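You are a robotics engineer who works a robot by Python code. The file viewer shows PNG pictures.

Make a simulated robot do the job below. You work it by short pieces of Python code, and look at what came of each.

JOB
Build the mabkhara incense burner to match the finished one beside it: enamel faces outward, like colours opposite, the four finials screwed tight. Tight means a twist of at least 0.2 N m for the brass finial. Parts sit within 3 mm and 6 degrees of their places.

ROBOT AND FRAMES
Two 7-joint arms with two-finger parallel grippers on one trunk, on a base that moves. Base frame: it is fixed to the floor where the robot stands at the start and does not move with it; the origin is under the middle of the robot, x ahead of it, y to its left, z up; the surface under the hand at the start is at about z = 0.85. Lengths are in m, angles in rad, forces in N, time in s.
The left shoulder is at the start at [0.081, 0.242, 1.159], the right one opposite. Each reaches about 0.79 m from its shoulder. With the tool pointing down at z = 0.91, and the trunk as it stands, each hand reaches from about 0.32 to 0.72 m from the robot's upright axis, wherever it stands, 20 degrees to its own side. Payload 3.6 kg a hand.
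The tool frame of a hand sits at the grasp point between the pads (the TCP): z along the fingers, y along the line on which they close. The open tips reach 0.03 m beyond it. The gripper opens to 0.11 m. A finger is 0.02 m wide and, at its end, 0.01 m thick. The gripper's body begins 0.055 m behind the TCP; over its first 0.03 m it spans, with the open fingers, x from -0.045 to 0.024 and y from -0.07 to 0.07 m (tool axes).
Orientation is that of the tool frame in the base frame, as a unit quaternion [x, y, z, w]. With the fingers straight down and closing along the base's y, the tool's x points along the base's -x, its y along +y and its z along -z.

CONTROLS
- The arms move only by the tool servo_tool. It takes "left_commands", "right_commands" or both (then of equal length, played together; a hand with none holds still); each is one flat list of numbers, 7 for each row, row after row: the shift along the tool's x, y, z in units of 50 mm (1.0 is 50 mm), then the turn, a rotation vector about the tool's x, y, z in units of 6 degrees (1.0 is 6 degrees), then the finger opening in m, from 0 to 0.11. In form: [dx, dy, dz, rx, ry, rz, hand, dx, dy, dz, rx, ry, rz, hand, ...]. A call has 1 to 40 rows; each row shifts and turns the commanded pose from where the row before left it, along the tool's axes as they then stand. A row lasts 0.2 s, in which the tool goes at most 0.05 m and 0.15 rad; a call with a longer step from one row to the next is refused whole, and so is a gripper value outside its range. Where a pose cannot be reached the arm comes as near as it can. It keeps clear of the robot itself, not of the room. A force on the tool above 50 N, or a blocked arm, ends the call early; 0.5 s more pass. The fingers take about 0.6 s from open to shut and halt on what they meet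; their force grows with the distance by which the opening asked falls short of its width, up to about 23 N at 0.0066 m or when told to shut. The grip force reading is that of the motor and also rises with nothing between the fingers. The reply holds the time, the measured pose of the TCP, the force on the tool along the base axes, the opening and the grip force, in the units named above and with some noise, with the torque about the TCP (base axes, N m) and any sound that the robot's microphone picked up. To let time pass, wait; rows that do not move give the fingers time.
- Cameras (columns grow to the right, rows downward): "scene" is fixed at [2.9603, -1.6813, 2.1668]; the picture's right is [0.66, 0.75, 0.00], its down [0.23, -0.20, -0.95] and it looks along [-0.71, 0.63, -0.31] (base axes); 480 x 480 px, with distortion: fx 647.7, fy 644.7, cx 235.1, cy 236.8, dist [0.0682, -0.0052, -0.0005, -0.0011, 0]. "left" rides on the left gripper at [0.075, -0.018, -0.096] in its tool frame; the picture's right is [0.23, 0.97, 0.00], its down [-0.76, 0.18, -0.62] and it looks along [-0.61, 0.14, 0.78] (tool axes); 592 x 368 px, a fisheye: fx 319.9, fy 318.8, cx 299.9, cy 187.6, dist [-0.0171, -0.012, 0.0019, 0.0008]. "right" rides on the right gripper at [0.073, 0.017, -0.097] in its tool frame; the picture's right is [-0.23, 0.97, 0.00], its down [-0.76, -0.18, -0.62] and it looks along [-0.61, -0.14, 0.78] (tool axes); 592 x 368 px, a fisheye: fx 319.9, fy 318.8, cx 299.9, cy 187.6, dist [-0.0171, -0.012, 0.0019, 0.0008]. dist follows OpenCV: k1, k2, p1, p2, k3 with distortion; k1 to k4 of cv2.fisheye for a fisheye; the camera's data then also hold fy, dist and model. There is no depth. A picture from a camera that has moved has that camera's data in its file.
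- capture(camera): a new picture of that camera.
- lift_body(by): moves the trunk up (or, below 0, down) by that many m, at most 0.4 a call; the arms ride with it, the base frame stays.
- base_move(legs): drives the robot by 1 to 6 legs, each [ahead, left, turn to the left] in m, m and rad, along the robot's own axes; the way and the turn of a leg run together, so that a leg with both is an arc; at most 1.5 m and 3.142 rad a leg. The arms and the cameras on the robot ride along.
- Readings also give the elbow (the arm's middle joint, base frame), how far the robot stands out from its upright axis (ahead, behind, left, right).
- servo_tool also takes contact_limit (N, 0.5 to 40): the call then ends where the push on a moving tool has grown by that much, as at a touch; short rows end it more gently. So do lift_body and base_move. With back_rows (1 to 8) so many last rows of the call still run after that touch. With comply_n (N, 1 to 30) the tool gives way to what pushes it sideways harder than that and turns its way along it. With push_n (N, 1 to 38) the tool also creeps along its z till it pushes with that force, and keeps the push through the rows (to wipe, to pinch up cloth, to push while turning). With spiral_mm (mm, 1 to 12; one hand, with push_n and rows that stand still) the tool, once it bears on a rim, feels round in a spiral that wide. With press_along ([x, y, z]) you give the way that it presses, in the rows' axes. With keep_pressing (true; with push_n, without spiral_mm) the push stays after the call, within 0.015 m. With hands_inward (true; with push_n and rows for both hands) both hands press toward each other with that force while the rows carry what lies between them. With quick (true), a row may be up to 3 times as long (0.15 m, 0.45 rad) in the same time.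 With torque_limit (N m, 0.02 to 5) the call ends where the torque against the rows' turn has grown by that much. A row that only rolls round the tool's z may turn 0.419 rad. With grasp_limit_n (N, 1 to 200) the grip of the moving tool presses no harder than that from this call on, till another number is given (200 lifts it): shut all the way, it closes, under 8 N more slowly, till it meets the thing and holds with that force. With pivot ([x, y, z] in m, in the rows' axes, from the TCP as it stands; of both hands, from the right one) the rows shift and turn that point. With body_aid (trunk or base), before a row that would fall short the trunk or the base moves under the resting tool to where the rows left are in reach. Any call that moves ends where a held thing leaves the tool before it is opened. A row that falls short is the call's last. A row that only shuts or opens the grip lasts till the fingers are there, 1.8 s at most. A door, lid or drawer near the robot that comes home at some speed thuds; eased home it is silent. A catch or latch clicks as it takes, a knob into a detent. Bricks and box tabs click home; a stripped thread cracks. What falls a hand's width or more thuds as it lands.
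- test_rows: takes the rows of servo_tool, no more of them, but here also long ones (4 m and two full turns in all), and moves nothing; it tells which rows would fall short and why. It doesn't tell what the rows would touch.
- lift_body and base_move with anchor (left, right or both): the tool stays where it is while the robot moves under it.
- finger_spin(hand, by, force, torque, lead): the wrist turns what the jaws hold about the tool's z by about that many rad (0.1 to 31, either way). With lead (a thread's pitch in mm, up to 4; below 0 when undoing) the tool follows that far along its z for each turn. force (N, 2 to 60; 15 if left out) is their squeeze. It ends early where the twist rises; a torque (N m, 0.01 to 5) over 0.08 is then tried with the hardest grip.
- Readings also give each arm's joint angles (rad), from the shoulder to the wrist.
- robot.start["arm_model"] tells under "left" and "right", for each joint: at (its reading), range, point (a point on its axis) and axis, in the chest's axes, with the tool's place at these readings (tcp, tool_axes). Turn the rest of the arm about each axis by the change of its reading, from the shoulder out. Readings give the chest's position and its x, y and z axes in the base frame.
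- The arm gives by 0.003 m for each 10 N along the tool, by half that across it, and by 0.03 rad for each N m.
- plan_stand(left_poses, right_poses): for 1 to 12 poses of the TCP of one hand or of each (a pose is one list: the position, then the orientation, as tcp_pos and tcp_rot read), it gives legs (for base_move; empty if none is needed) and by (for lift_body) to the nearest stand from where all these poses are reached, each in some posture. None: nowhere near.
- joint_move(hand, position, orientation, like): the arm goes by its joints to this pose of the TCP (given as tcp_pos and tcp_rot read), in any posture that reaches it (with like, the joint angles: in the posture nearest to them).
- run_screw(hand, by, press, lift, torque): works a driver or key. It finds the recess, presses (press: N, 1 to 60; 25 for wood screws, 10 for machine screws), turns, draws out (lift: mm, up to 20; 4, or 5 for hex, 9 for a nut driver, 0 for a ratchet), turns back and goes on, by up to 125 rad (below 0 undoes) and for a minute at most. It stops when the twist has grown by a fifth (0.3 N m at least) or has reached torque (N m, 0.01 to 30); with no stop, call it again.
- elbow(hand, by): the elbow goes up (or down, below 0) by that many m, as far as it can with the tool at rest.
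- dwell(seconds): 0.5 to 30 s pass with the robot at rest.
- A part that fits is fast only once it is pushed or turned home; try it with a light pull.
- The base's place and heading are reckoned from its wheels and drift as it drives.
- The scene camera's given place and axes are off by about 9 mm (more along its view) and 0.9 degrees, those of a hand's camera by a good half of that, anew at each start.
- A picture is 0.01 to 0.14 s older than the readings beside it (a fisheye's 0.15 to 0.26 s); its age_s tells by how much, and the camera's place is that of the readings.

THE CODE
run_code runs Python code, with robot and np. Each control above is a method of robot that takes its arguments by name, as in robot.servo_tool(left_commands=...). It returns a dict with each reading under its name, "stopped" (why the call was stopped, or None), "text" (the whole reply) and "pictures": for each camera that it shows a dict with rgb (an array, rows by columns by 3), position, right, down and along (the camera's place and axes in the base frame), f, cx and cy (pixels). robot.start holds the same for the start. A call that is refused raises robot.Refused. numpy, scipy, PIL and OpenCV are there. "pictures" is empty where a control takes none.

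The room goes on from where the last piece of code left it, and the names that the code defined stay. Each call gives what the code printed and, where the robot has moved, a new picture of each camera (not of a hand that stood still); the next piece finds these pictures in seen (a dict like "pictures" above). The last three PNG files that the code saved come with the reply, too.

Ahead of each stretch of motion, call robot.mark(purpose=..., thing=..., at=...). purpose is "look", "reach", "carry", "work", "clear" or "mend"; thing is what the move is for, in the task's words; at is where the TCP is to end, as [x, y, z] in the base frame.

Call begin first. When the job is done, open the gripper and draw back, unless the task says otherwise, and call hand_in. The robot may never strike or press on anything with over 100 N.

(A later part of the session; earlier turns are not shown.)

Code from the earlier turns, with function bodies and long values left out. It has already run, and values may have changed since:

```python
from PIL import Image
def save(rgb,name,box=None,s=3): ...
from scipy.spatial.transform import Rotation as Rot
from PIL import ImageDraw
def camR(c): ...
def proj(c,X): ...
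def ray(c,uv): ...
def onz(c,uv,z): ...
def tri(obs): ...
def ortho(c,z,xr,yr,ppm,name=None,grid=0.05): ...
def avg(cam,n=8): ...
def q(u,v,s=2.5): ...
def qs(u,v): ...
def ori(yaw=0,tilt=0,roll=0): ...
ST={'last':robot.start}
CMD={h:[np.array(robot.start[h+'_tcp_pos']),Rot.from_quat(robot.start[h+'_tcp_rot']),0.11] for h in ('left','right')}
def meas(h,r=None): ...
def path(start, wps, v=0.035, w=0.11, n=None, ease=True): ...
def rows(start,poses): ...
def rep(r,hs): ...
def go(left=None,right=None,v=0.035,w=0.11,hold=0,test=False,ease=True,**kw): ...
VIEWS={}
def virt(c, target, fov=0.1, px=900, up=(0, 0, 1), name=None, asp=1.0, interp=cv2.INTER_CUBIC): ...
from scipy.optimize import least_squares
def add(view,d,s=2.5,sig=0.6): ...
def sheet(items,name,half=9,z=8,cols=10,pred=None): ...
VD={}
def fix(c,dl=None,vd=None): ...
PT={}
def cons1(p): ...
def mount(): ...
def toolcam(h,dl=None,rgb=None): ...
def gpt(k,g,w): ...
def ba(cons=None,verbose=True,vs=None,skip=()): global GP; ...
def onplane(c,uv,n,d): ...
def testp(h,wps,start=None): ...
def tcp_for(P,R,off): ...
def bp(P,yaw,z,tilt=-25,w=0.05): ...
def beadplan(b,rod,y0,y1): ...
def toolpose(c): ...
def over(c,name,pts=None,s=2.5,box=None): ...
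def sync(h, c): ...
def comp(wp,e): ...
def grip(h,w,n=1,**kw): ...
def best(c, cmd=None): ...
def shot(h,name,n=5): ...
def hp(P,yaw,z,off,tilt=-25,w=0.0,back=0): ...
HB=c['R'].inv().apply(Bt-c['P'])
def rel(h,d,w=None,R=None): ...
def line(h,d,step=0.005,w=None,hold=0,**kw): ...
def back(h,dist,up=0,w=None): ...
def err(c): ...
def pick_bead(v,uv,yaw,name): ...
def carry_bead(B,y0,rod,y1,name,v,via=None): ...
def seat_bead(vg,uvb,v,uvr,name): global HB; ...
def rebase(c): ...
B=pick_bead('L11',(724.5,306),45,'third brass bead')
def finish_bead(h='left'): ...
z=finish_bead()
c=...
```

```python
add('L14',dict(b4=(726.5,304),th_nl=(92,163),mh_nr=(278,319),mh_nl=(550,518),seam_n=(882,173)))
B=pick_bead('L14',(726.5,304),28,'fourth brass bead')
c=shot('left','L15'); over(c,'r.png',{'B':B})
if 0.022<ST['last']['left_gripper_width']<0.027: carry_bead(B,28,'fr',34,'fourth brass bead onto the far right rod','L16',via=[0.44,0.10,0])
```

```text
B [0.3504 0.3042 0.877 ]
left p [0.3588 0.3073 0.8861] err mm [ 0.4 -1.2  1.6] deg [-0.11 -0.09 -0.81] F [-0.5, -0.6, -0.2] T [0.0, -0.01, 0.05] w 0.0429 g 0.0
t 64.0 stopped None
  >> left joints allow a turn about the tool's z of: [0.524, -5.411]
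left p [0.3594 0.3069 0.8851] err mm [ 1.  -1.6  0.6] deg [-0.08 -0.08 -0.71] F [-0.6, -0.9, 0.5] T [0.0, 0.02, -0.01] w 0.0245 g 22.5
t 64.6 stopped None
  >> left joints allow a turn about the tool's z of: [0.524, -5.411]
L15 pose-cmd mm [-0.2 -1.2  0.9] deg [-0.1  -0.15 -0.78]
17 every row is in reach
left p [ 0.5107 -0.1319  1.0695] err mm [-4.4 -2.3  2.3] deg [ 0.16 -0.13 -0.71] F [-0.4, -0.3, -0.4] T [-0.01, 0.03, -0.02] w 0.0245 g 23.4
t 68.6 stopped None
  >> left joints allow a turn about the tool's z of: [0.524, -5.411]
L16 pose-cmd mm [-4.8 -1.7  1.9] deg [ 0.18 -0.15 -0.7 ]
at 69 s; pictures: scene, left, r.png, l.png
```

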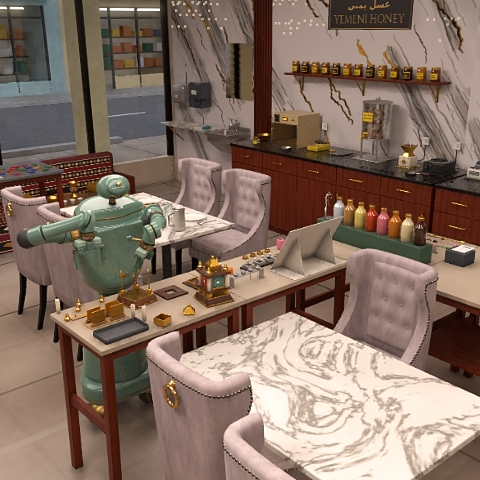

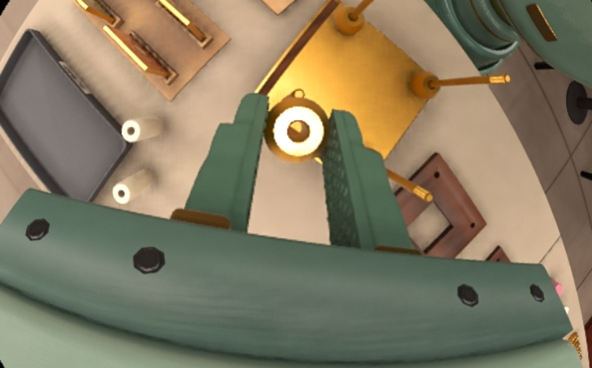

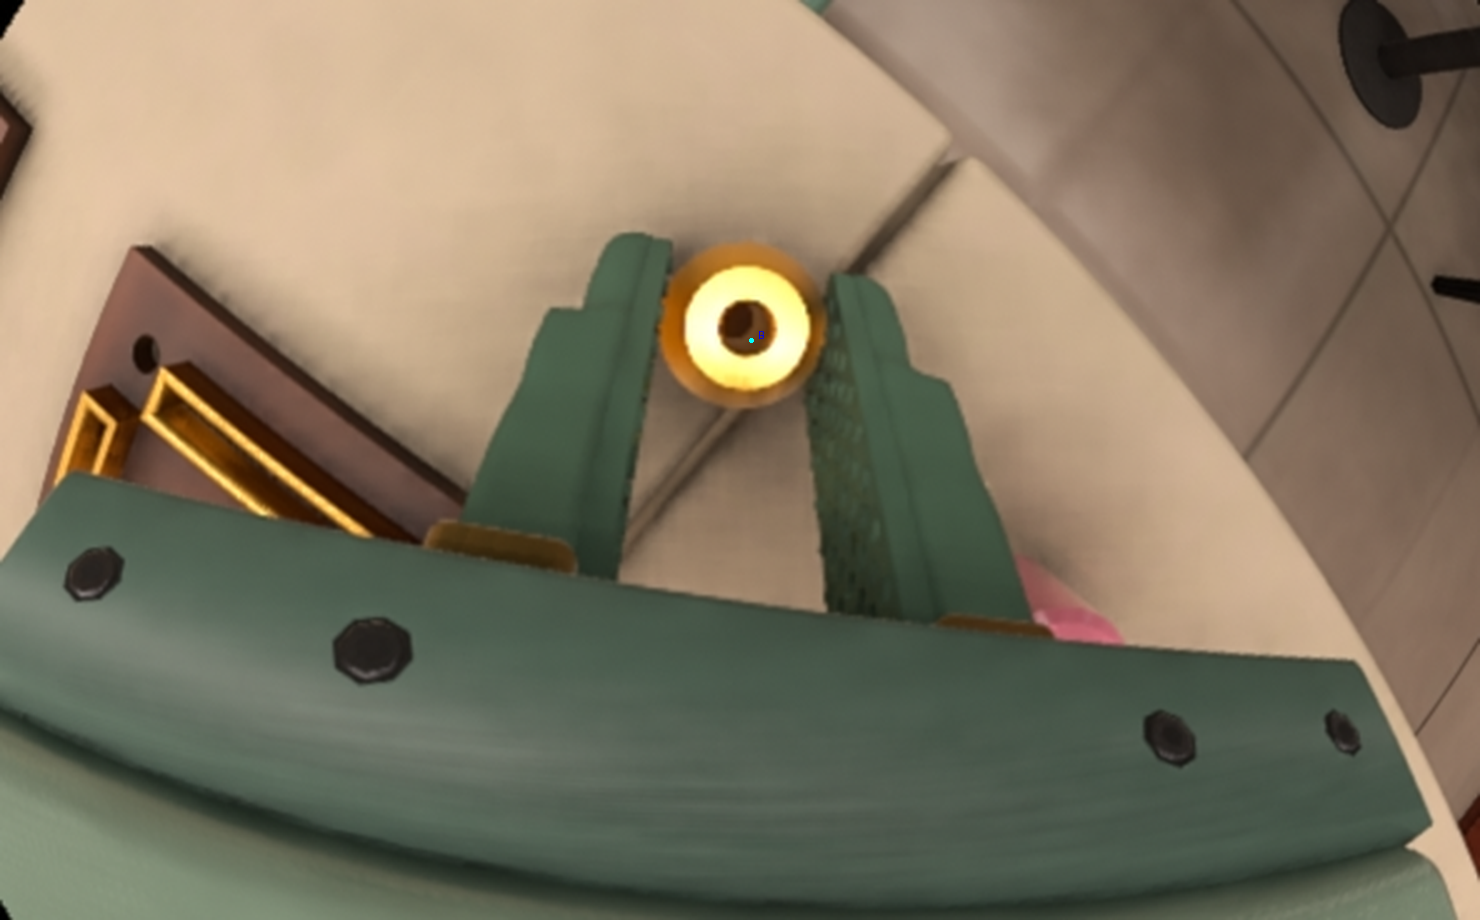

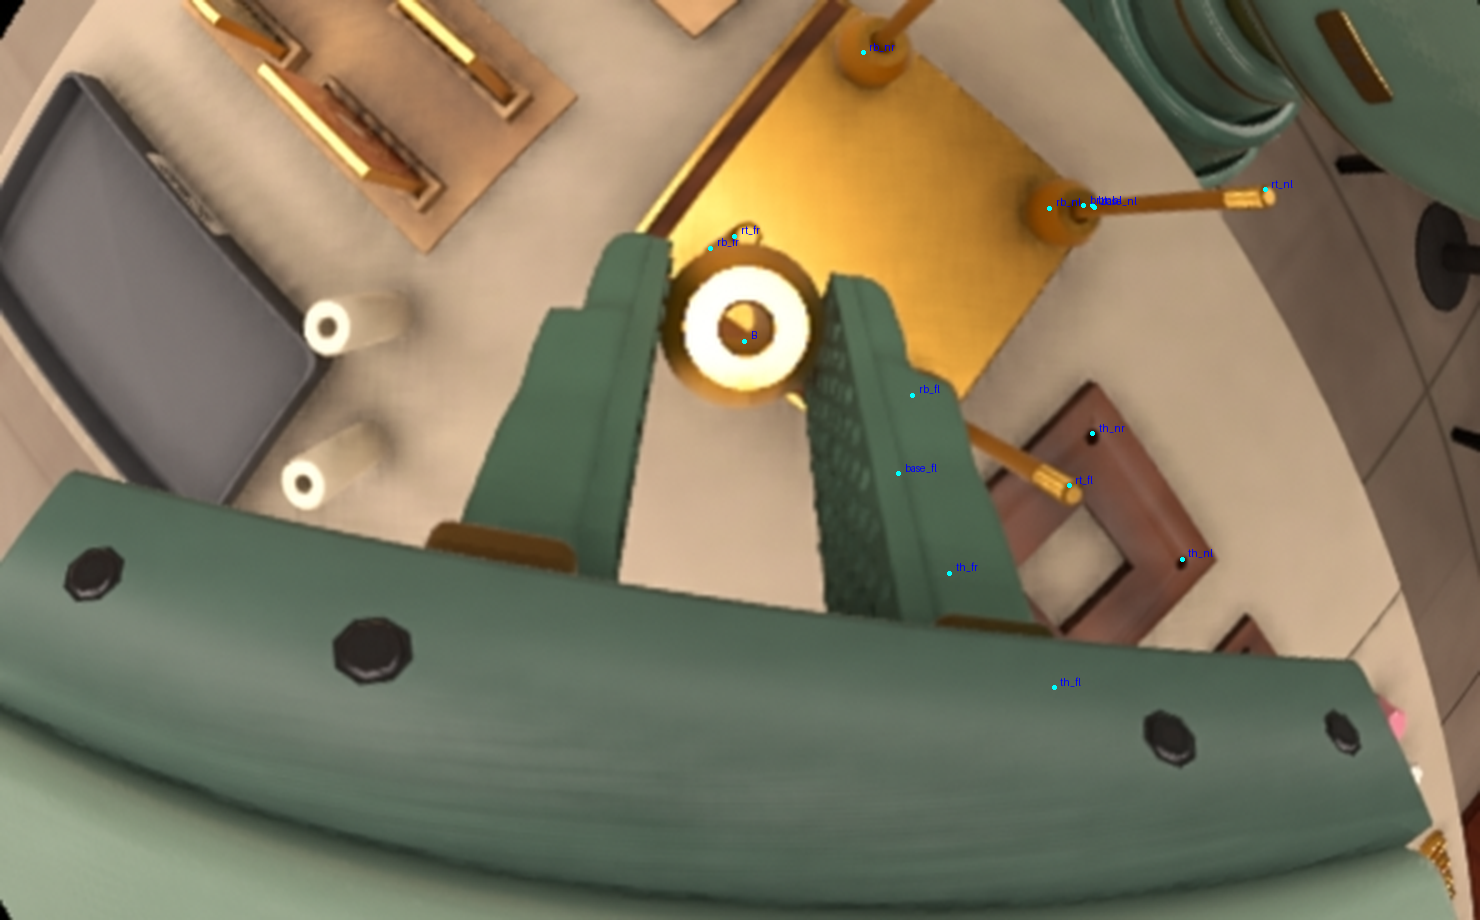

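```python
CMD['left'][1]=Rot.from_euler('z',-0.55,degrees=True)*CMD['left'][1]
add('L16',dict(rt_fr=(748,236),rt_nl=(1268,197),rt_fl=(1073,495),th_nr=(1092,437),th_nl=(1181,562),col2=(327,327),col3=(303,484),rk_nl=(577,97),st_fl=(695,37)))
z=seat_bead('L15',(747,327.5),'L16',(748,236),'fourth brass bead onto the far right rod')
if 1.0<z<1.036: z=finish_bead()
```

```text
HB [ 0.0057 -0.0001  0.0119] rod [ 0.4882 -0.1446  1.018 ] d [-0.0136 -0.0077 -0.0427]
left p [ 0.4967 -0.139   1.0583] err mm [-4.8 -1.7  1.8] deg [ 0.16 -0.13 -0.16] F [-0.7, -0.1, -0.7] T [0.0, -0.04, -0.02] w 0.0245 g 23.2
t 69.7 stopped None
  >> left joints allow a turn about the tool's z of: [0.698, -5.236]
left p [ 0.4959 -0.141   0.9268] err mm [-5.6 -3.7  5.3] deg [ 0.02 -0.03 -0.11] F [-2.4, 0.0, -0.9] T [0.02, 0.03, -0.02] w 0.0245 g 23.1
t 75.7 stopped stopped in row 23 (left hand): the force on the tool changed by as much as was asked; the commanded pose now lies on the row's line, as far along as the tool got
  >> left joints allow a turn about the tool's z of: [0.698, -5.236] | stopped in row 23 (left hand): the force on the tool changed by as much as was asked; the commanded pose now lies on the row's line, as far along as the tool got
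bead top z 0.9184280386715761
at 76 s; pictures: scene, left
```

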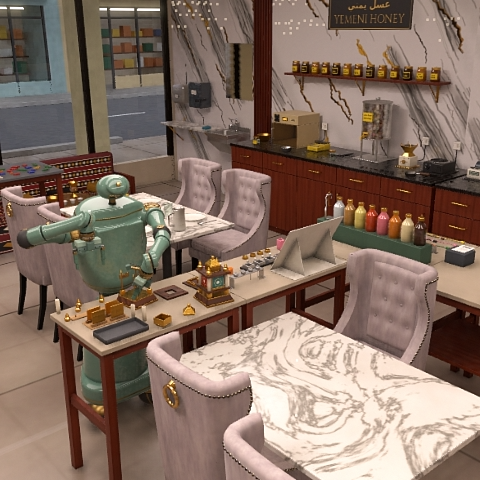

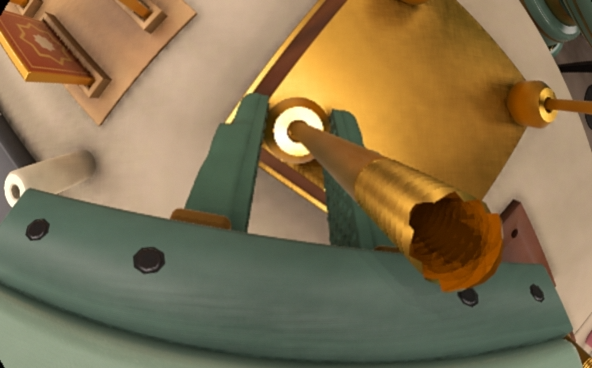

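```python
robot.mark(purpose='clear',thing='fourth brass bead',at=list(map(float,back('left',0.09,0.03)[0])))
r=grip('left',0.044)
MC=np.array([0.469,0.258])
wps=[back('left',0.08,0.045),([0.525,-0.06,1.075],ori(28,-17),0.042),([0.48,0.10,1.06],ori(14,-4),0.04),([MC[0],MC[1],0.965],ori(2,4),0.04)]
r=go(left=wps,test=True)
testp('left',wps+[([MC[0],MC[1],0.892],ori(2,4),0.04),([MC[0],MC[1],1.06],ori(2,4),0.04),([0.436,-0.107,1.07],ori(8.2,4),0.04),([0.436,-0.107,0.955],ori(8.2,4),0.04)])
if 'short' not in r['text']:
    robot.mark(purpose='reach',thing='slotted wooden deck',at=[0.469,0.258,0.892])
    r=go(left=wps,w=0.125,hold=1)
    c=shot('left','L17'); over(c,'l.png'); rebase(c)
```

```text
left p [ 0.4964 -0.1406  0.9265] err mm [ 0.5  0.4 -0.3] deg [ 0.07  0.1  -0.25] F [0.4, -0.5, 0.0] T [-0.02, 0.01, -0.04] w 0.0443 g 0.0
t 76.3 stopped None
  >> left joints allow a turn about the tool's z of: [0.698, -5.236]
17 left hand would fall short: row 3 (row 3: joint 2 at its end (1 is at the shoulder); short by 0.022 m and 0.0 rad; another posture of the arm reaches the last pose; with body_aid the robot looks for a place from which the rows are in reach)
13 left hand would fall short: row 1 (row 1: joint 2 at its end (1 is at the shoulder); short by 0.01 m and 0.0 rad; another posture of the arm reaches the last pose; with body_aid the robot looks for a place from which the rows are in reach)
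at 76 s; pictures: scene, left
```

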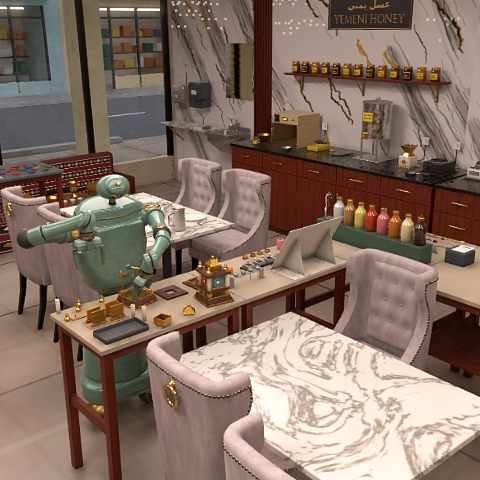

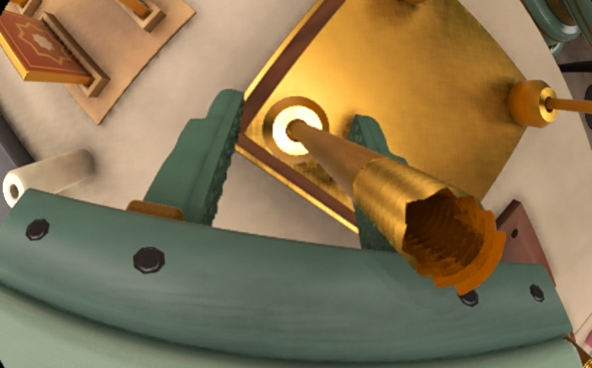

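```python
wps=[back('left',0.015,0.105),([0.50,-0.115,1.075],ori(32,-20),0.042),([0.475,0.10,1.05],ori(14,-4),0.04),([MC[0],MC[1],0.965],ori(2,4),0.04)]
r=go(left=wps,test=True)
if 'short' not in r['text']:
    robot.mark(purpose='reach',thing='slotted wooden deck',at=[0.469,0.258,0.892])
    r=go(left=wps,w=0.125,hold=1)
    c=shot('left','L17'); over(c,'l.png'); rebase(c)
```

```text
17 every row is in reach
left p [0.4703 0.2594 0.9627] err mm [ 1.3  1.4 -2.3] deg [-0.18  0.33 -0.4 ] F [-0.6, -0.5, 0.5] T [0.0, -0.01, 0.01] w 0.0401 g 0.1
t 80.0 stopped None
  >> left joints allow a turn about the tool's z of: [0.349, -6.109]
L17 pose-cmd mm [ 1.9  1.9 -2.7] deg [-0.12  0.27 -0.35]
at 80 s; pictures: scene, left, l.png
```

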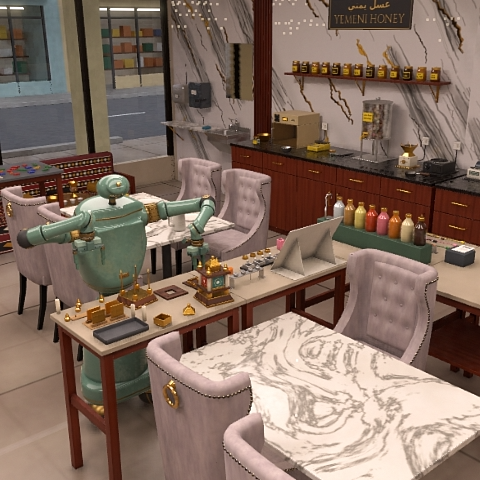

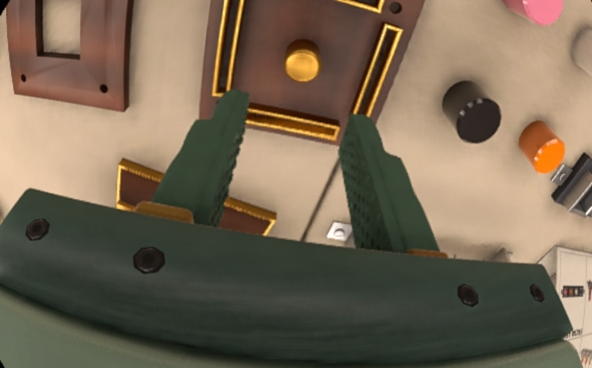

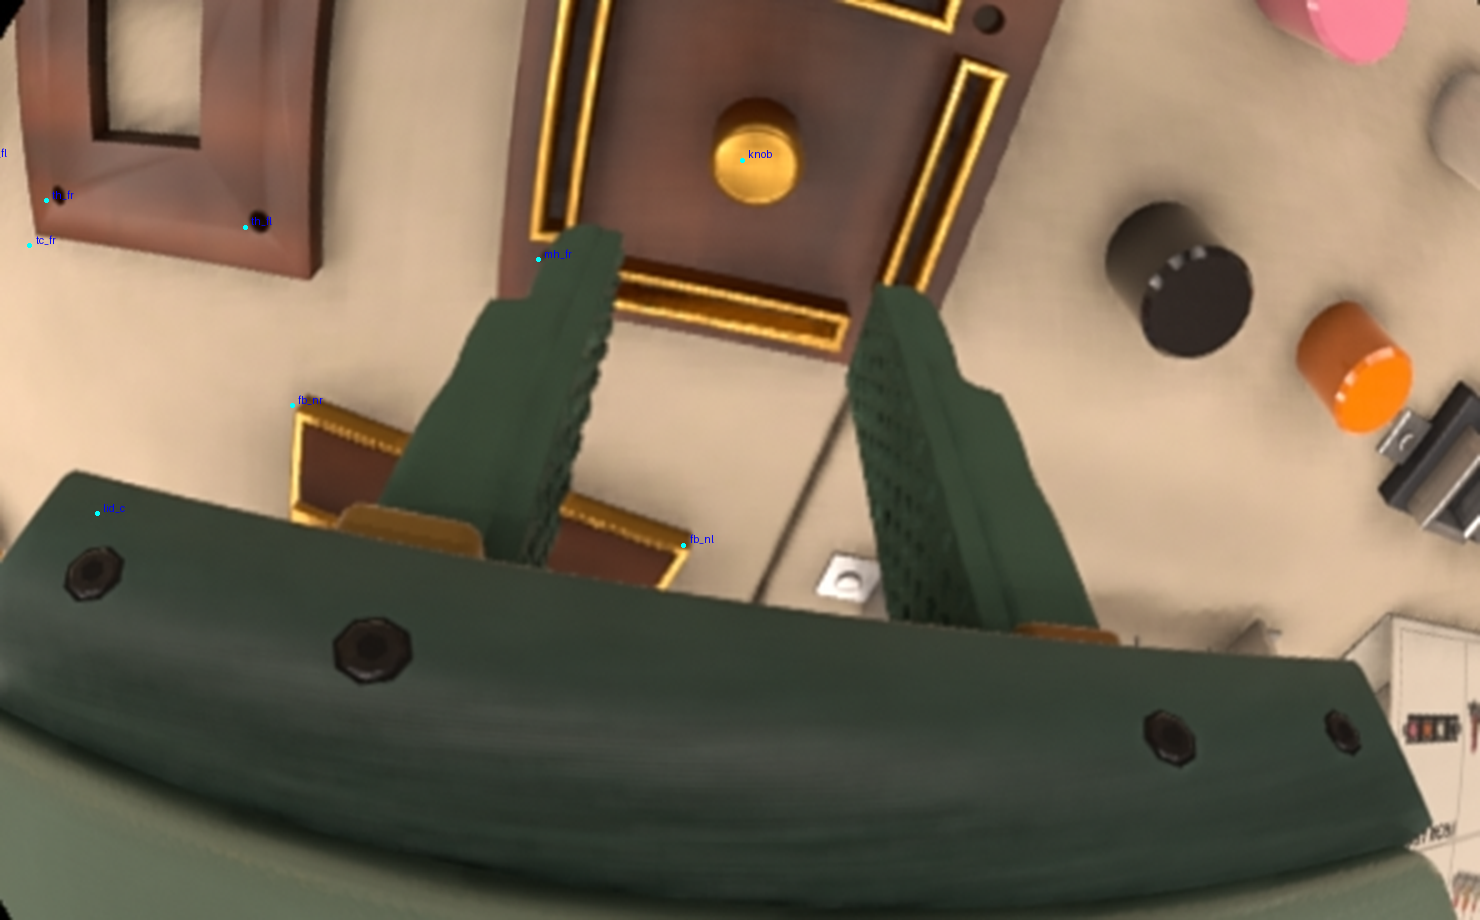

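```python
add('L17',dict(th_fr=(58,195),th_fl=(260,221),mh_nl=(989,19),knob=(757,164)))
keys,sd=ba(cons1,vs=(0.001,0.0015))
for k,s_ in zip(keys,sd): print(k,PT[k],np.round(s_*1e3,1))
c=VIEWS['L17']
ortho(fix(c),0.868,(0.39,0.55),(0.18,0.34),6000,'l.png',grid=0.02)
```

```text
left mm [ 2.32  9.54 15.58] +- [0.19 0.7  1.03] deg [-0.18 -0.2   0.68] +- [0.07 0.06 0.07] [ 0.0593 -0.012  -0.0896]
right mm [ 0.95  1.86 -1.95] +- [0.33 0.73 1.08] deg [ 0.33  0.   -0.47] +- [0.13 0.12 0.09] [ 0.0724  0.0182 -0.0997]
grip [ 0.0232 -0.0648  0.0251  0.0458  0.0093  0.0289  0.0008  0.0002 -0.0001] res 0.32 0.7
L0 rms 0.34 {} (array([-0.2,  0.2,  1.7]), array([ 0.01, -0.02, -0.05]))
L1 rms 0.2 {} (array([-0.9, -0.2, -0.4]), array([-0.  ,  0.05, -0.03]))
L10 rms 0.23 {} (array([ 1. , -0.4, -0.3]), array([-0.04, -0.04, -0.02]))
L11 rms 0.14 {} (array([0.4, 0.8, 0.5]), array([ 0.  , -0.02,  0.04]))
L13 rms 0.16 {} (array([-0. , -0.4, -0.7]), array([0.  , 0.01, 0.01]))
L14 rms 0.23 {} (array([-0.9,  0.4,  0.4]), array([ 0.01,  0.01, -0.01]))
L16 rms 0.17 {} (array([-0.3, -1.6, -0.3]), array([-0.  ,  0.01,  0.  ]))
L17 rms 0.4 {} (array([-0.2, -1.6,  1.7]), array([-0.08, -0.02,  0.09]))
L2 rms 0.42 {'b4': (-0.5, 1.0)} (array([ 0.1,  0.8, -0.1]), array([ 0.02, -0.04, -0.05]))
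L3 rms 0.34 {} (array([-0.2, -0.3, -0.8]), array([ 0.  , -0.  , -0.01]))
L4 rms 0.42 {} (array([ 0.1,  0.4, -0.7]), array([0.01, 0.01, 0.01]))
L5 rms 0.28 {} (array([ 1.1,  0.4, -1.1]), array([-0.  , -0.02,  0.02]))
L8 rms 0.14 {} (array([0.3, 0. , 0.1]), array([ 0.  , -0.01, -0.01]))
R0 rms 0.41 {'rt_nr': (0.6, 1.1)} (array([0.9, 0.6, 1. ]), array([-0.06,  0.  ,  0.12]))
R1 rms 0.31 {} (array([-1.2,  0.1, -0.1]), array([ 0.03,  0.01, -0.05]))
th_nr [0.4219 0.0304 0.8583] [0.5 0.5 1.3]
th_nl [0.424  0.1223 0.8582] [0.5 0.6 1.3]
th_fr [0.514  0.0283 0.8582] [0.6 0.6 1.3]
th_fl [0.5165 0.1204 0.8582] [0.7 0.6 1.3]
mh_nr [0.4226 0.2118 0.8572] [0.7 0.7 1.5]
mh_nl [0.4205 0.3041 0.8571] [0.7 0.9 1.6]
mh_fr [0.5141 0.2137 0.8572] [1.2 1.1 1.6]
b1 [0.3245 0.0313 0.8756] [0.5 0.5 1.5]
b2 [0.3196 0.1286 0.8757] [0.5 0.6 1.5]
b3 [0.3058 0.2281 0.8757] [0.6 0.8 1.5]
b4 [0.3491 0.3047 0.8757] [0.7 0.9 1.5]
rb_nr [ 0.3965 -0.1594  0.8901] [0.6 0.6 1.3]
rb_nl [ 0.3831 -0.0679  0.8901] [0.5 0.5 1.3]
rb_fl [ 0.4746 -0.0549  0.89  ] [0.6 0.5 1.3]
rt_nr [ 0.3965 -0.1592  1.0177] [0.5 0.5 1.2]
rt_nl [ 0.3831 -0.0679  1.0179] [0.5 0.5 1.2]
rt_fl [ 0.4748 -0.0548  1.0179] [0.5 0.5 1.2]
base_nl [ 0.3509 -0.0437  0.8564] [0.5 0.5 1.5]
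base_nr [ 0.373  -0.1921  0.8565] [0.7 0.9 1.5]
base_fl [ 0.4989 -0.0231  0.8564] [0.9 0.7 1.5]
seam_n [0.296  0.3165 0.8475] [0.9 1.  2.2]
fb_nr [0.586  0.1281 0.8564] [1.3 0.8 1.5]
fb_nl [0.6162 0.2731 0.8564] [1.5 1.2 1.5]
lid_c [ 0.6814 -0.0058  0.8559] [1.7 0.8 2.1]
st_nl [ 0.3874 -0.2141  0.8527] [0.8 0.9 1.7]
st_nr [ 0.3828 -0.4428  0.8526] [0.8 1.4 1.7]
rk_nl [ 0.4781 -0.2311  0.8501] [0.7 0.7 1.8]
knob [0.4692 0.2598 0.8732] [1.  0.9 2.2]
st_fl [ 0.4267 -0.2148  0.8527] [0.7 0.7 1.7]
rb_fr [ 0.4882 -0.1462  0.8902] [0.6 0.6 1.3]
rt_fr [ 0.4881 -0.1463  1.0179] [0.6 0.6 1.2]
bt_nl [ 0.3656 -0.0547  0.8865] [0.6 0.7 1.6]
br_nl [ 0.3547 -0.0477  0.8561] [0.5 0.5 1.5]
col3 [ 0.645  -0.2006  0.9196] [1.3 1.1 2.1]
col2 [ 0.595  -0.2274  0.9201] [1.2 1.2 2.3]
at 80 s; pictures: l.png
```

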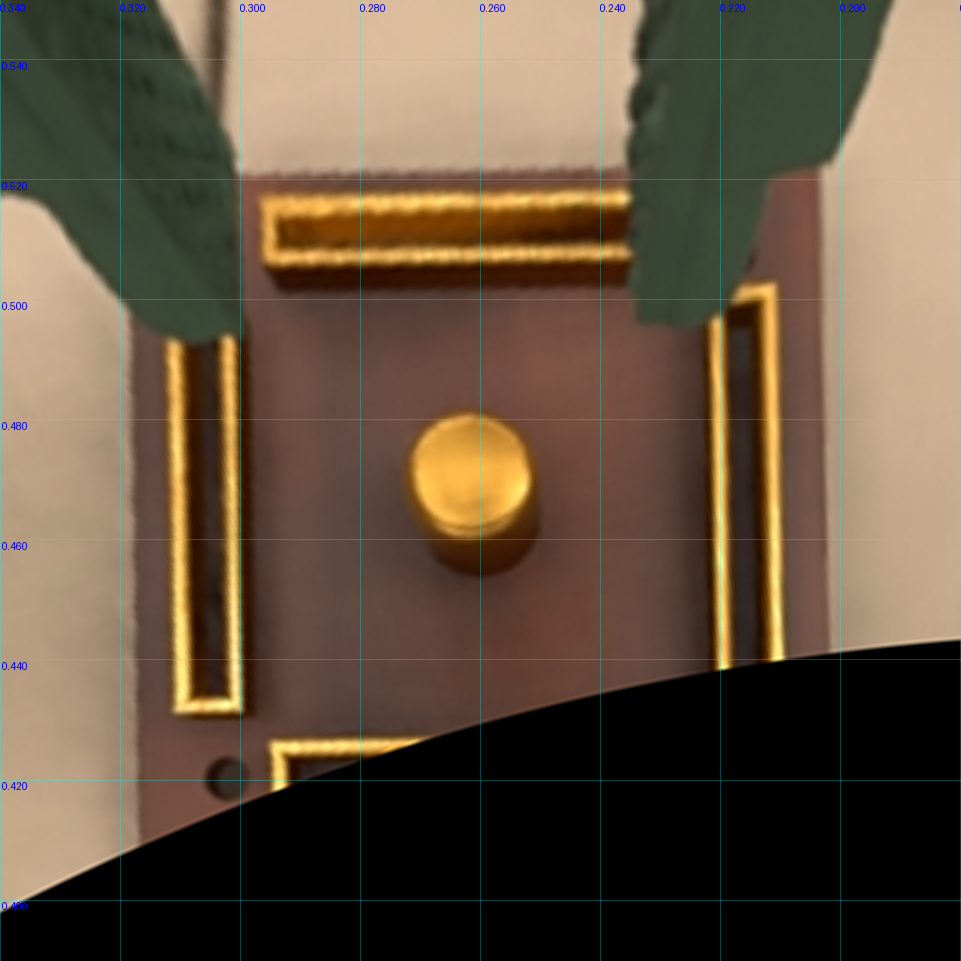

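```python
def world(v):
    c=VIEWS[v]; cc=fix(c,None,VD.get(v)); vd=VD.get(v,np.zeros(6))
    dR=Rot.from_rotvec(vd[3:]); cc['R']=dR*c['R']; cc['P']=cc['position']+dR.apply(c['P']-fix(c)['position']); return cc
def rebase(c,rot=False):
    CMD[c['hand']][0]=c['P'].copy()
    if rot: CMD[c['hand']][1]=c['R']
cw=world('L17'); rebase(cw,True); print(cw['P'])
K=np.array([0.4675,0.2592,0.8683]); R=ori(1.3,4)
robot.mark(purpose='reach',thing='slotted wooden deck',at=list(map(float,K-R.apply([0,0,0.02]))))
r=go(left=[(K-R.apply([0,0,0.02])+[0,0,0.004],R,0.036)],v=0.03)
r=line('left',[0,0,-0.004],step=0.004,contact_limit=3)
r=grip('left',0.0)
c=shot('left','L18'); over(c,'l.png')
```

```text
[0.4707 0.2582 0.964 ]
left p [0.4662 0.2602 0.8919] err mm [ 0.1  1.  -0.4] deg [-0.05 -0.01  0.07] F [0.2, -0.5, -0.2] T [0.02, -0.04, 0.02] w 0.0362 g 0.1
t 81.2 stopped None
  >> left joints allow a turn about the tool's z of: [0.524, -5.934]
left p [0.466  0.2612 0.8888] err mm [-0.1  2.   0.5] deg [-0.05 -0.13  0.07] F [0.4, 0.4, 2.5] T [0.03, 0.04, 0.0] w 0.0362 g 0.1
t 81.8 stopped None
  >> left joints allow a turn about the tool's z of: [0.524, -5.934]
left p [0.4663 0.261  0.8889] err mm [0.2 1.8 0.6] deg [-0.05 -0.13  0.07] F [0.2, -0.2, 1.4] T [-0.01, -0.01, 0.01] w 0.0212 g 23.2
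t 82.4 stopped None
  >> left joints allow a turn about the tool's z of: [0.524, -5.934]
L18 pose-cmd mm [-0.1  1.4  0.5] deg [ 0.01 -0.1   0.05]
at 82 s; pictures: scene, left, l.png
```

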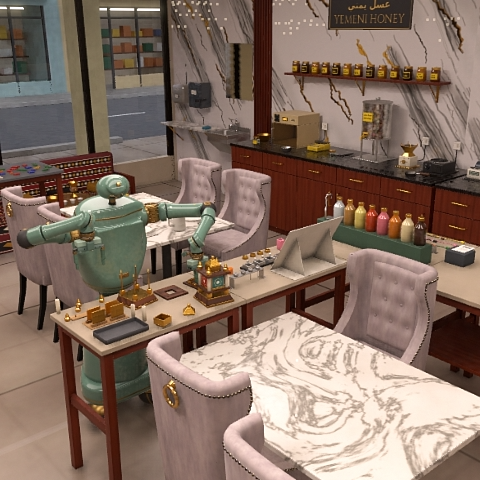

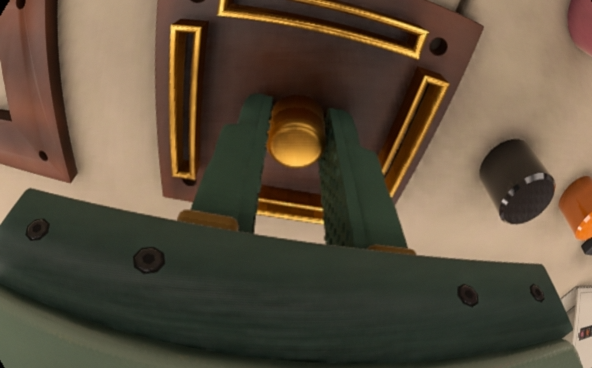

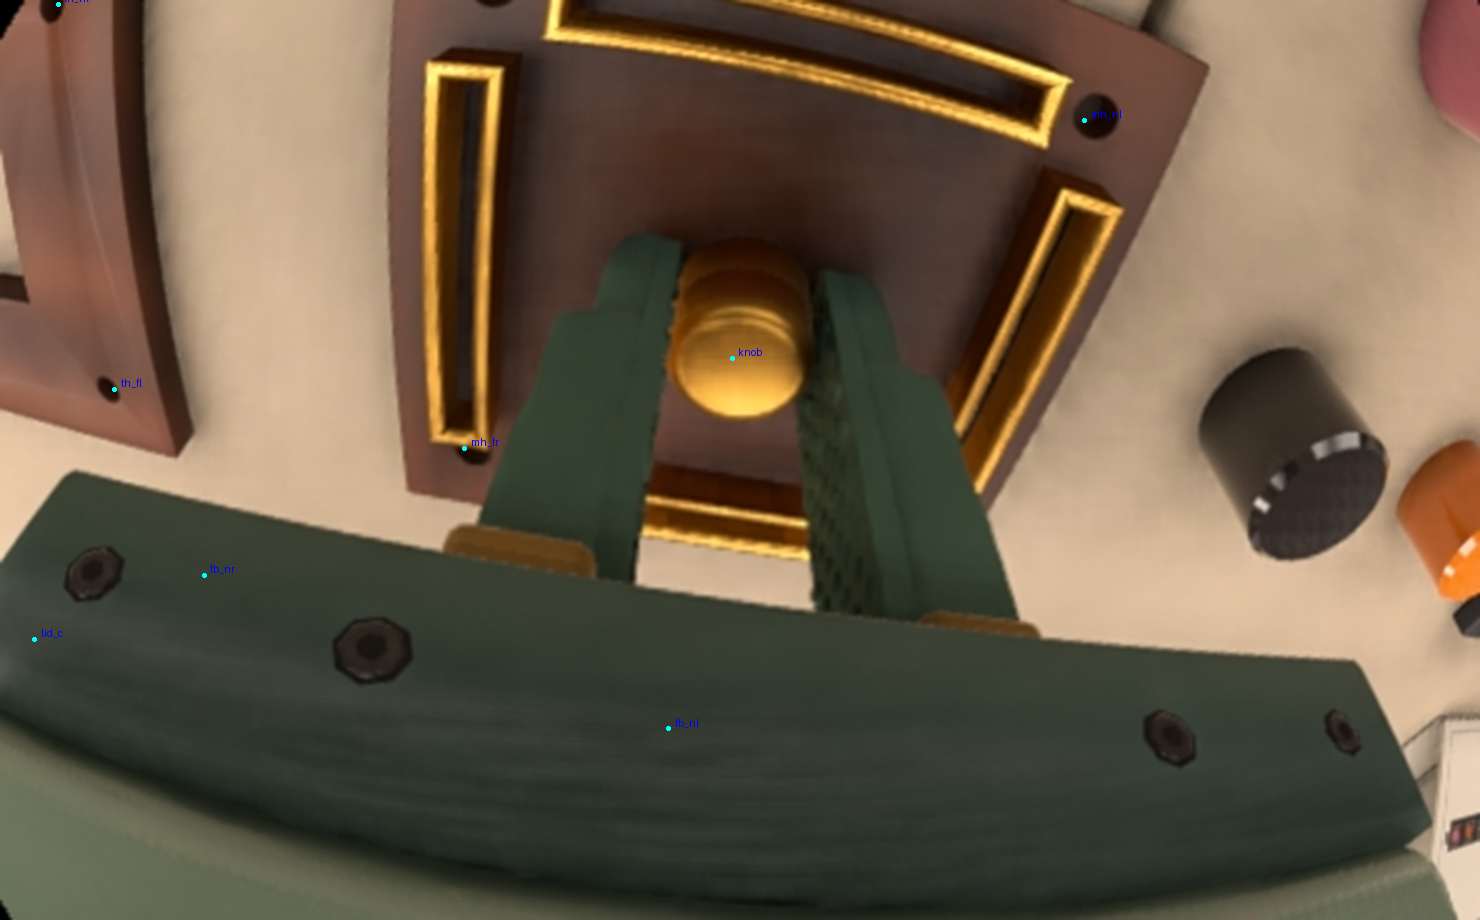

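```python
rods=np.array([PT['rt_'+k] for k in ('nr','nl','fl','fr')]); print([np.linalg.norm(rods[i]-rods[(i+1)%4]) for i in range(4)])
A=0.0462
SG={'nr':(-1,-1),'nl':(-1,1),'fl':(1,1),'fr':(1,-1)}
def deckpt(k,sh):
    L,hw,hs,b,s=sh
    t,a=k.split('_')[:2]
    if t=='h': return np.array([SG[a][0]*A,SG[a][1]*A,0])
    if t=='c': return np.array([SG[a][0]*b,SG[a][1]*b,0])
    e,io=k.split('_')[2:]; r=s+(hw if io=='o' else -hw); sg={'n':-1,'f':1,'l':1,'r':-1}
    return np.array([sg[a]*r,sg[e]*L,hs]) if a in 'nf' else np.array([sg[e]*L,sg[a]*r,hs])
DO={'L18':{'s_r_n_o':(428,62),'s_r_n_i':(504,66),'s_r_f_o':(430,444),'s_r_f_i':(487,450),'s_n_r_i':(544,41),'s_n_l_i':(1048,148),'s_n_l_o':(1073,80),'s_l_n_i':(1062,186),'s_l_n_o':(1124,210),'h_nl':(1096,116),'h_fr':(473,452),'c_nl':(1209,66),'c_fr':(407,491)},
'L17':{'s_r_f_o':(532,239),'s_n_l_i':(951,33),'s_l_n_i':(964,59),'s_l_n_o':(1008,73),'h_nl':(989,19),'s_f_l_i':(851,316),'s_f_l_o':(838,352)},
'L14':{'h_nr':(278,319),'h_nl':(550,518),'s_n_r_o':(303,328),'s_n_r_i':(282,365),'s_r_n_o':(231,346),'s_r_n_i':(259,369),'c_nr':(270,241),'c_nl':(633,501)}}
def place(p,X): return Rot.from_euler('z',p[3]).apply(X)+p[:3]
def f(x):
    r=[]
    for i,v in enumerate(DO):
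        X=place(x[5+4*i:9+4*i],np.array([deckpt(k,x[:5]) for k in DO[v]]))
        r.append((proj(fix(VIEWS[v]),X)-np.array([q(*u) for u in DO[v].values()])).ravel())
    return np.concatenate(r)
s=least_squares(f,np.r_[0.035,0.0057,0.008,0.06,A,np.tile([0.4675,0.259,0.857,0.02],3)],x_scale=0.001)
print(s.x[:5],'\n',s.x[5:].reshape(-1,4),np.degrees(s.x[8::4]),np.round(s.fun,1)); DSH=s.x[:5]
c=VIEWS['L18']; DP=(c['R'].inv().apply(s.x[5:8]-c['P']),c['R'].inv()*Rot.from_euler('z',s.x[8])); print(DP[0])
def drawlines(c,segs,name,s=2.5,col=(0,255,255),box=None,pts=None):
    im=Image.fromarray(c['rgb']).resize((int(592*s),int(368*s)),Image.LANCZOS); d=ImageDraw.Draw(im)
    for sg in segs:
        sg=np.array(sg); X=np.concatenate([np.linspace(a,b,8) for a,b in zip(sg,sg[1:])]); uv=(proj(c,X)+.5)*s-.5
        d.line([tuple(u) for u in uv],fill=col,width=1)
    for k,X in (pts or {}).items():
        u,v=(proj(c,X)+.5)*s-.5; d.ellipse([u-2,v-2,u+2,v+2],fill=(255,0,255)); d.text((u+6,v-12),k,fill=(0,0,255))
    if box: im=im.crop(box)
    im.save(name)
def circ(P,r,n=16): return [np.array(P)+r*np.array([np.cos(t),np.sin(t),0]) for t in np.linspace(0,2*np.pi,n+1)]
def decksegs():
    S=[[deckpt('c_'+k,DSH) for k in ('nr','nl','fl','fr','nr')]]+[circ(deckpt('h_'+k,DSH),0.0038) for k in SG]
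    for a,(e1,e2) in {'n':'lr','f':'lr','l':'nf','r':'nf'}.items(): S.append([deckpt('s_%s_%s_%s'%(a,e,io),DSH) for e,io in ((e1,'o'),(e1,'i'),(e2,'i'),(e2,'o'),(e1,'o'))])
    return S
def held(c,T,segs): return [c['P']+c['R'].apply(T[0]+T[1].apply(np.array(sg))) for sg in segs]
drawlines(fix(c),held(c,DP,decksegs()),'l.png')
BC=rods.mean(0); e=(rods[2]-rods[1]+rods[3]-rods[0])[:2]+np.array([[0,1],[-1,0]])@(rods[1]-rods[0]+rods[2]-rods[3])[:2]; BY=np.degrees(np.arctan2(e[1],e[0])); print(BC,BY)
```

```text
[np.float64(0.09226516418532356), np.float64(0.09263208590857631), np.float64(0.09242248174880775), np.float64(0.09247372482041423)]
[0.0355 0.0057 0.0103 0.0619 0.046 ] 
 [[0.4664 0.2606 0.8576 0.0284]
 [0.4682 0.2613 0.8538 0.0176]
 [0.469  0.2586 0.8544 0.0298]] [1.6256 1.0074 1.7095] [-0.1 -0.2 -0.1  0.7  0.2 -1.2  0.3  0.3 -0.9 -1.1 -0.9  0.6 -0.1  0.1  0.3  0.7  0.4 -0.2  0.3 -0.1  0.3 -0.4  0.3  0.1  0.7  0.4 -0.5 -0.2 -0.1
  0.4 -0.1 -0.1 -0.2  0.2  0.1 -0.1  0.2  0.4  0.6 -0.6  0.9  0.4  0.1 -0.8 -0.7 -0.3 -0.2 -0.3  0.1  0.   0.6  0.2 -0.7 -0.2 -0.1  0.9]
[0.0018 0.     0.031 ]
[ 0.4356 -0.1071  1.0178] 8.192286192258795
at 82 s; pictures: l.png
```

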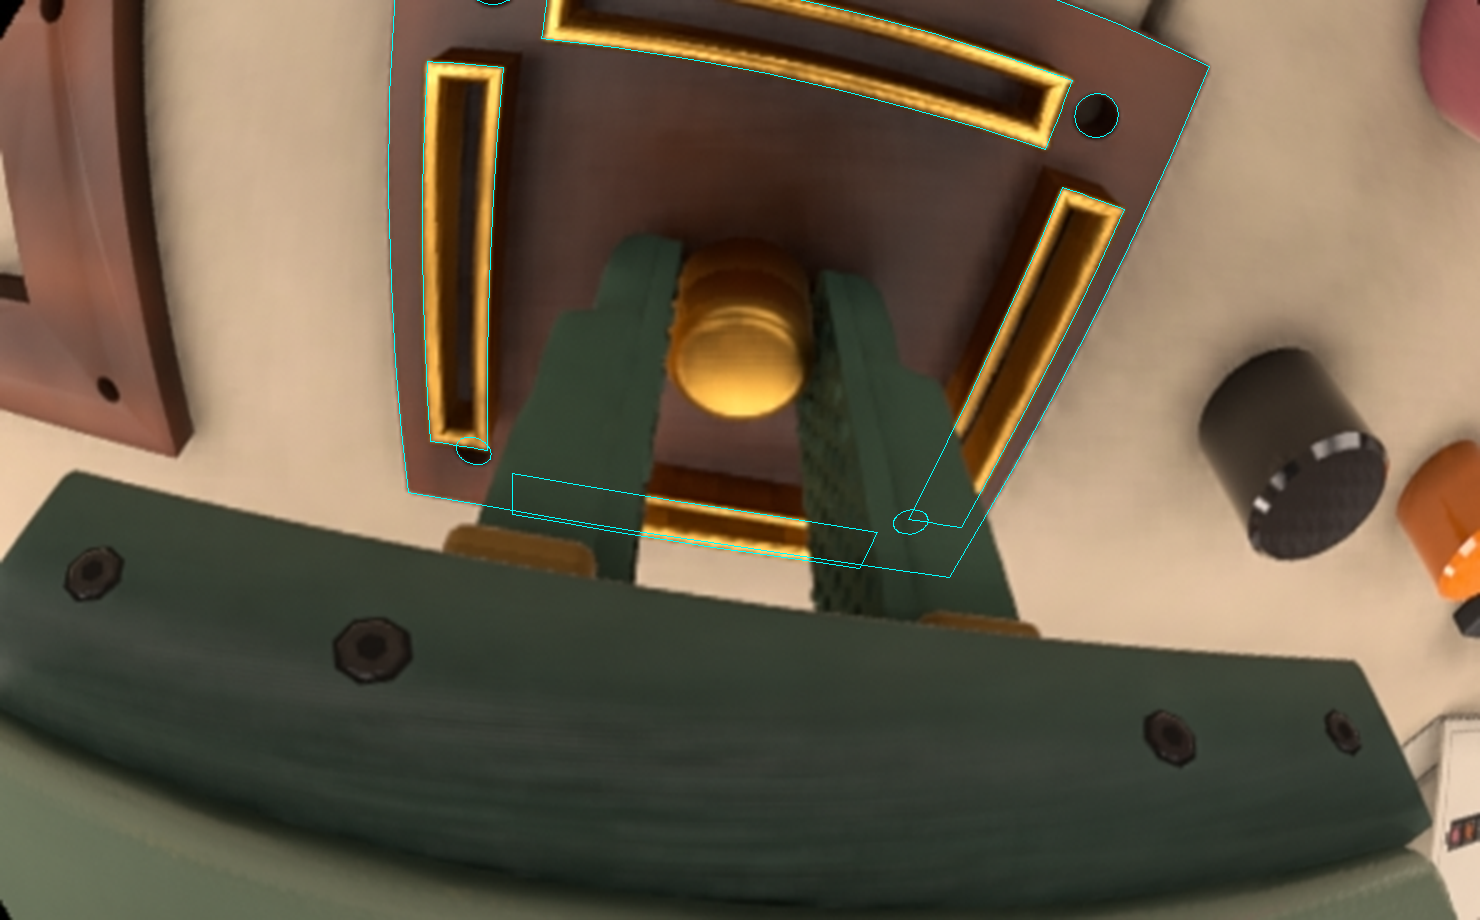

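```python
def objpose(T,P,yaw,w=0.0,Rx=None):
    Ro=Rot.from_euler('z',yaw,degrees=True) if Rx is None else Rx
    R=Ro*T[1].inv(); return (np.array(P,float)-R.apply(T[0]),R,w)
def bxy(dx,dy,z): return np.r_[BC[:2]+Rot.from_euler('z',BY,degrees=True).apply([dx,dy,0])[:2],z]
def camat(h,wp,rgb=None):
    tc=toolcam(h); o=dict(tc); o['position']=wp[0]+wp[1].apply(tc['position']); o['right'],o['down'],o['along']=(wp[1].as_matrix()@camR(tc)).T; o['P'],o['R']=wp[0],wp[1]; return o
for dx,dy in ((-0.02,0.04),(-0.025,0.035)):
    wp=objpose(DP,bxy(dx,dy,1.038),BY); cc=camat('left',wp)
    print(dx,dy,{k:np.round(proj(cc,PT['rt_'+k])*2.5) for k in SG})
rebase(VIEWS['L18'],True)
wps=[rel('left',[0,0,0.05]),objpose(DP,[0.445,0.18,1.0],4),objpose(DP,[0.42,0.06,1.042],7),objpose(DP,bxy(-0.022,0.04,1.040),BY)]
r=go(left=wps,test=True)
testp('left',wps+[objpose(DP,bxy(0,0,1.03),BY),objpose(DP,bxy(0,0,0.92),BY)])
```

```text
-0.02 0.04 {'nr': array([318.,  59.]), 'nl': array([811., 119.]), 'fl': array([712., 492.]), 'fr': array([345., 430.])}
-0.025 0.035 {'nr': array([341.,  84.]), 'nl': array([831., 150.]), 'fl': array([728., 509.]), 'fr': array([365., 448.])}
14 every row is in reach
6 every row is in reach
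at 82 s; pictures: scene
```

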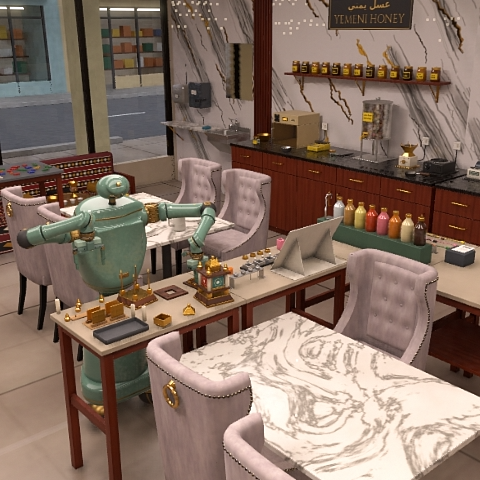

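```python
wps[-1]=objpose(DP,bxy(-0.022,0.035,1.040),BY)
robot.mark(purpose='carry',thing='slotted wooden deck onto the four rods',at=list(map(float,objpose(DP,bxy(0,0,0.924),BY)[0])))
r=go(left=wps,v=0.03,hold=2)
c=shot('left','L19')
drawlines(fix(c),held(c,DP,decksegs()),'l.png',pts={k:PT[k] for k in PT if k[:2] in('rt','rb','ba','bt','br','th','co','rk','st')})
save(c['rgb'],'r.png',(90,0,210,200),5)
```

```text
left p [ 0.4085 -0.0747  1.0681] err mm [ 0.   0.9 -3. ] deg [-0.18 -0.05  0.11] F [0.3, 0.4, -1.4] T [0.04, 0.0, 0.01] w 0.0212 g 23.1
t 86.1 stopped None
  >> left joints allow a turn about the tool's z of: [1.047, -5.411]
L19 pose-cmd mm [-0.1  0.5 -2.7] deg [-0.13 -0.06  0.08]
at 86 s; pictures: scene, left, l.png, r.png
```

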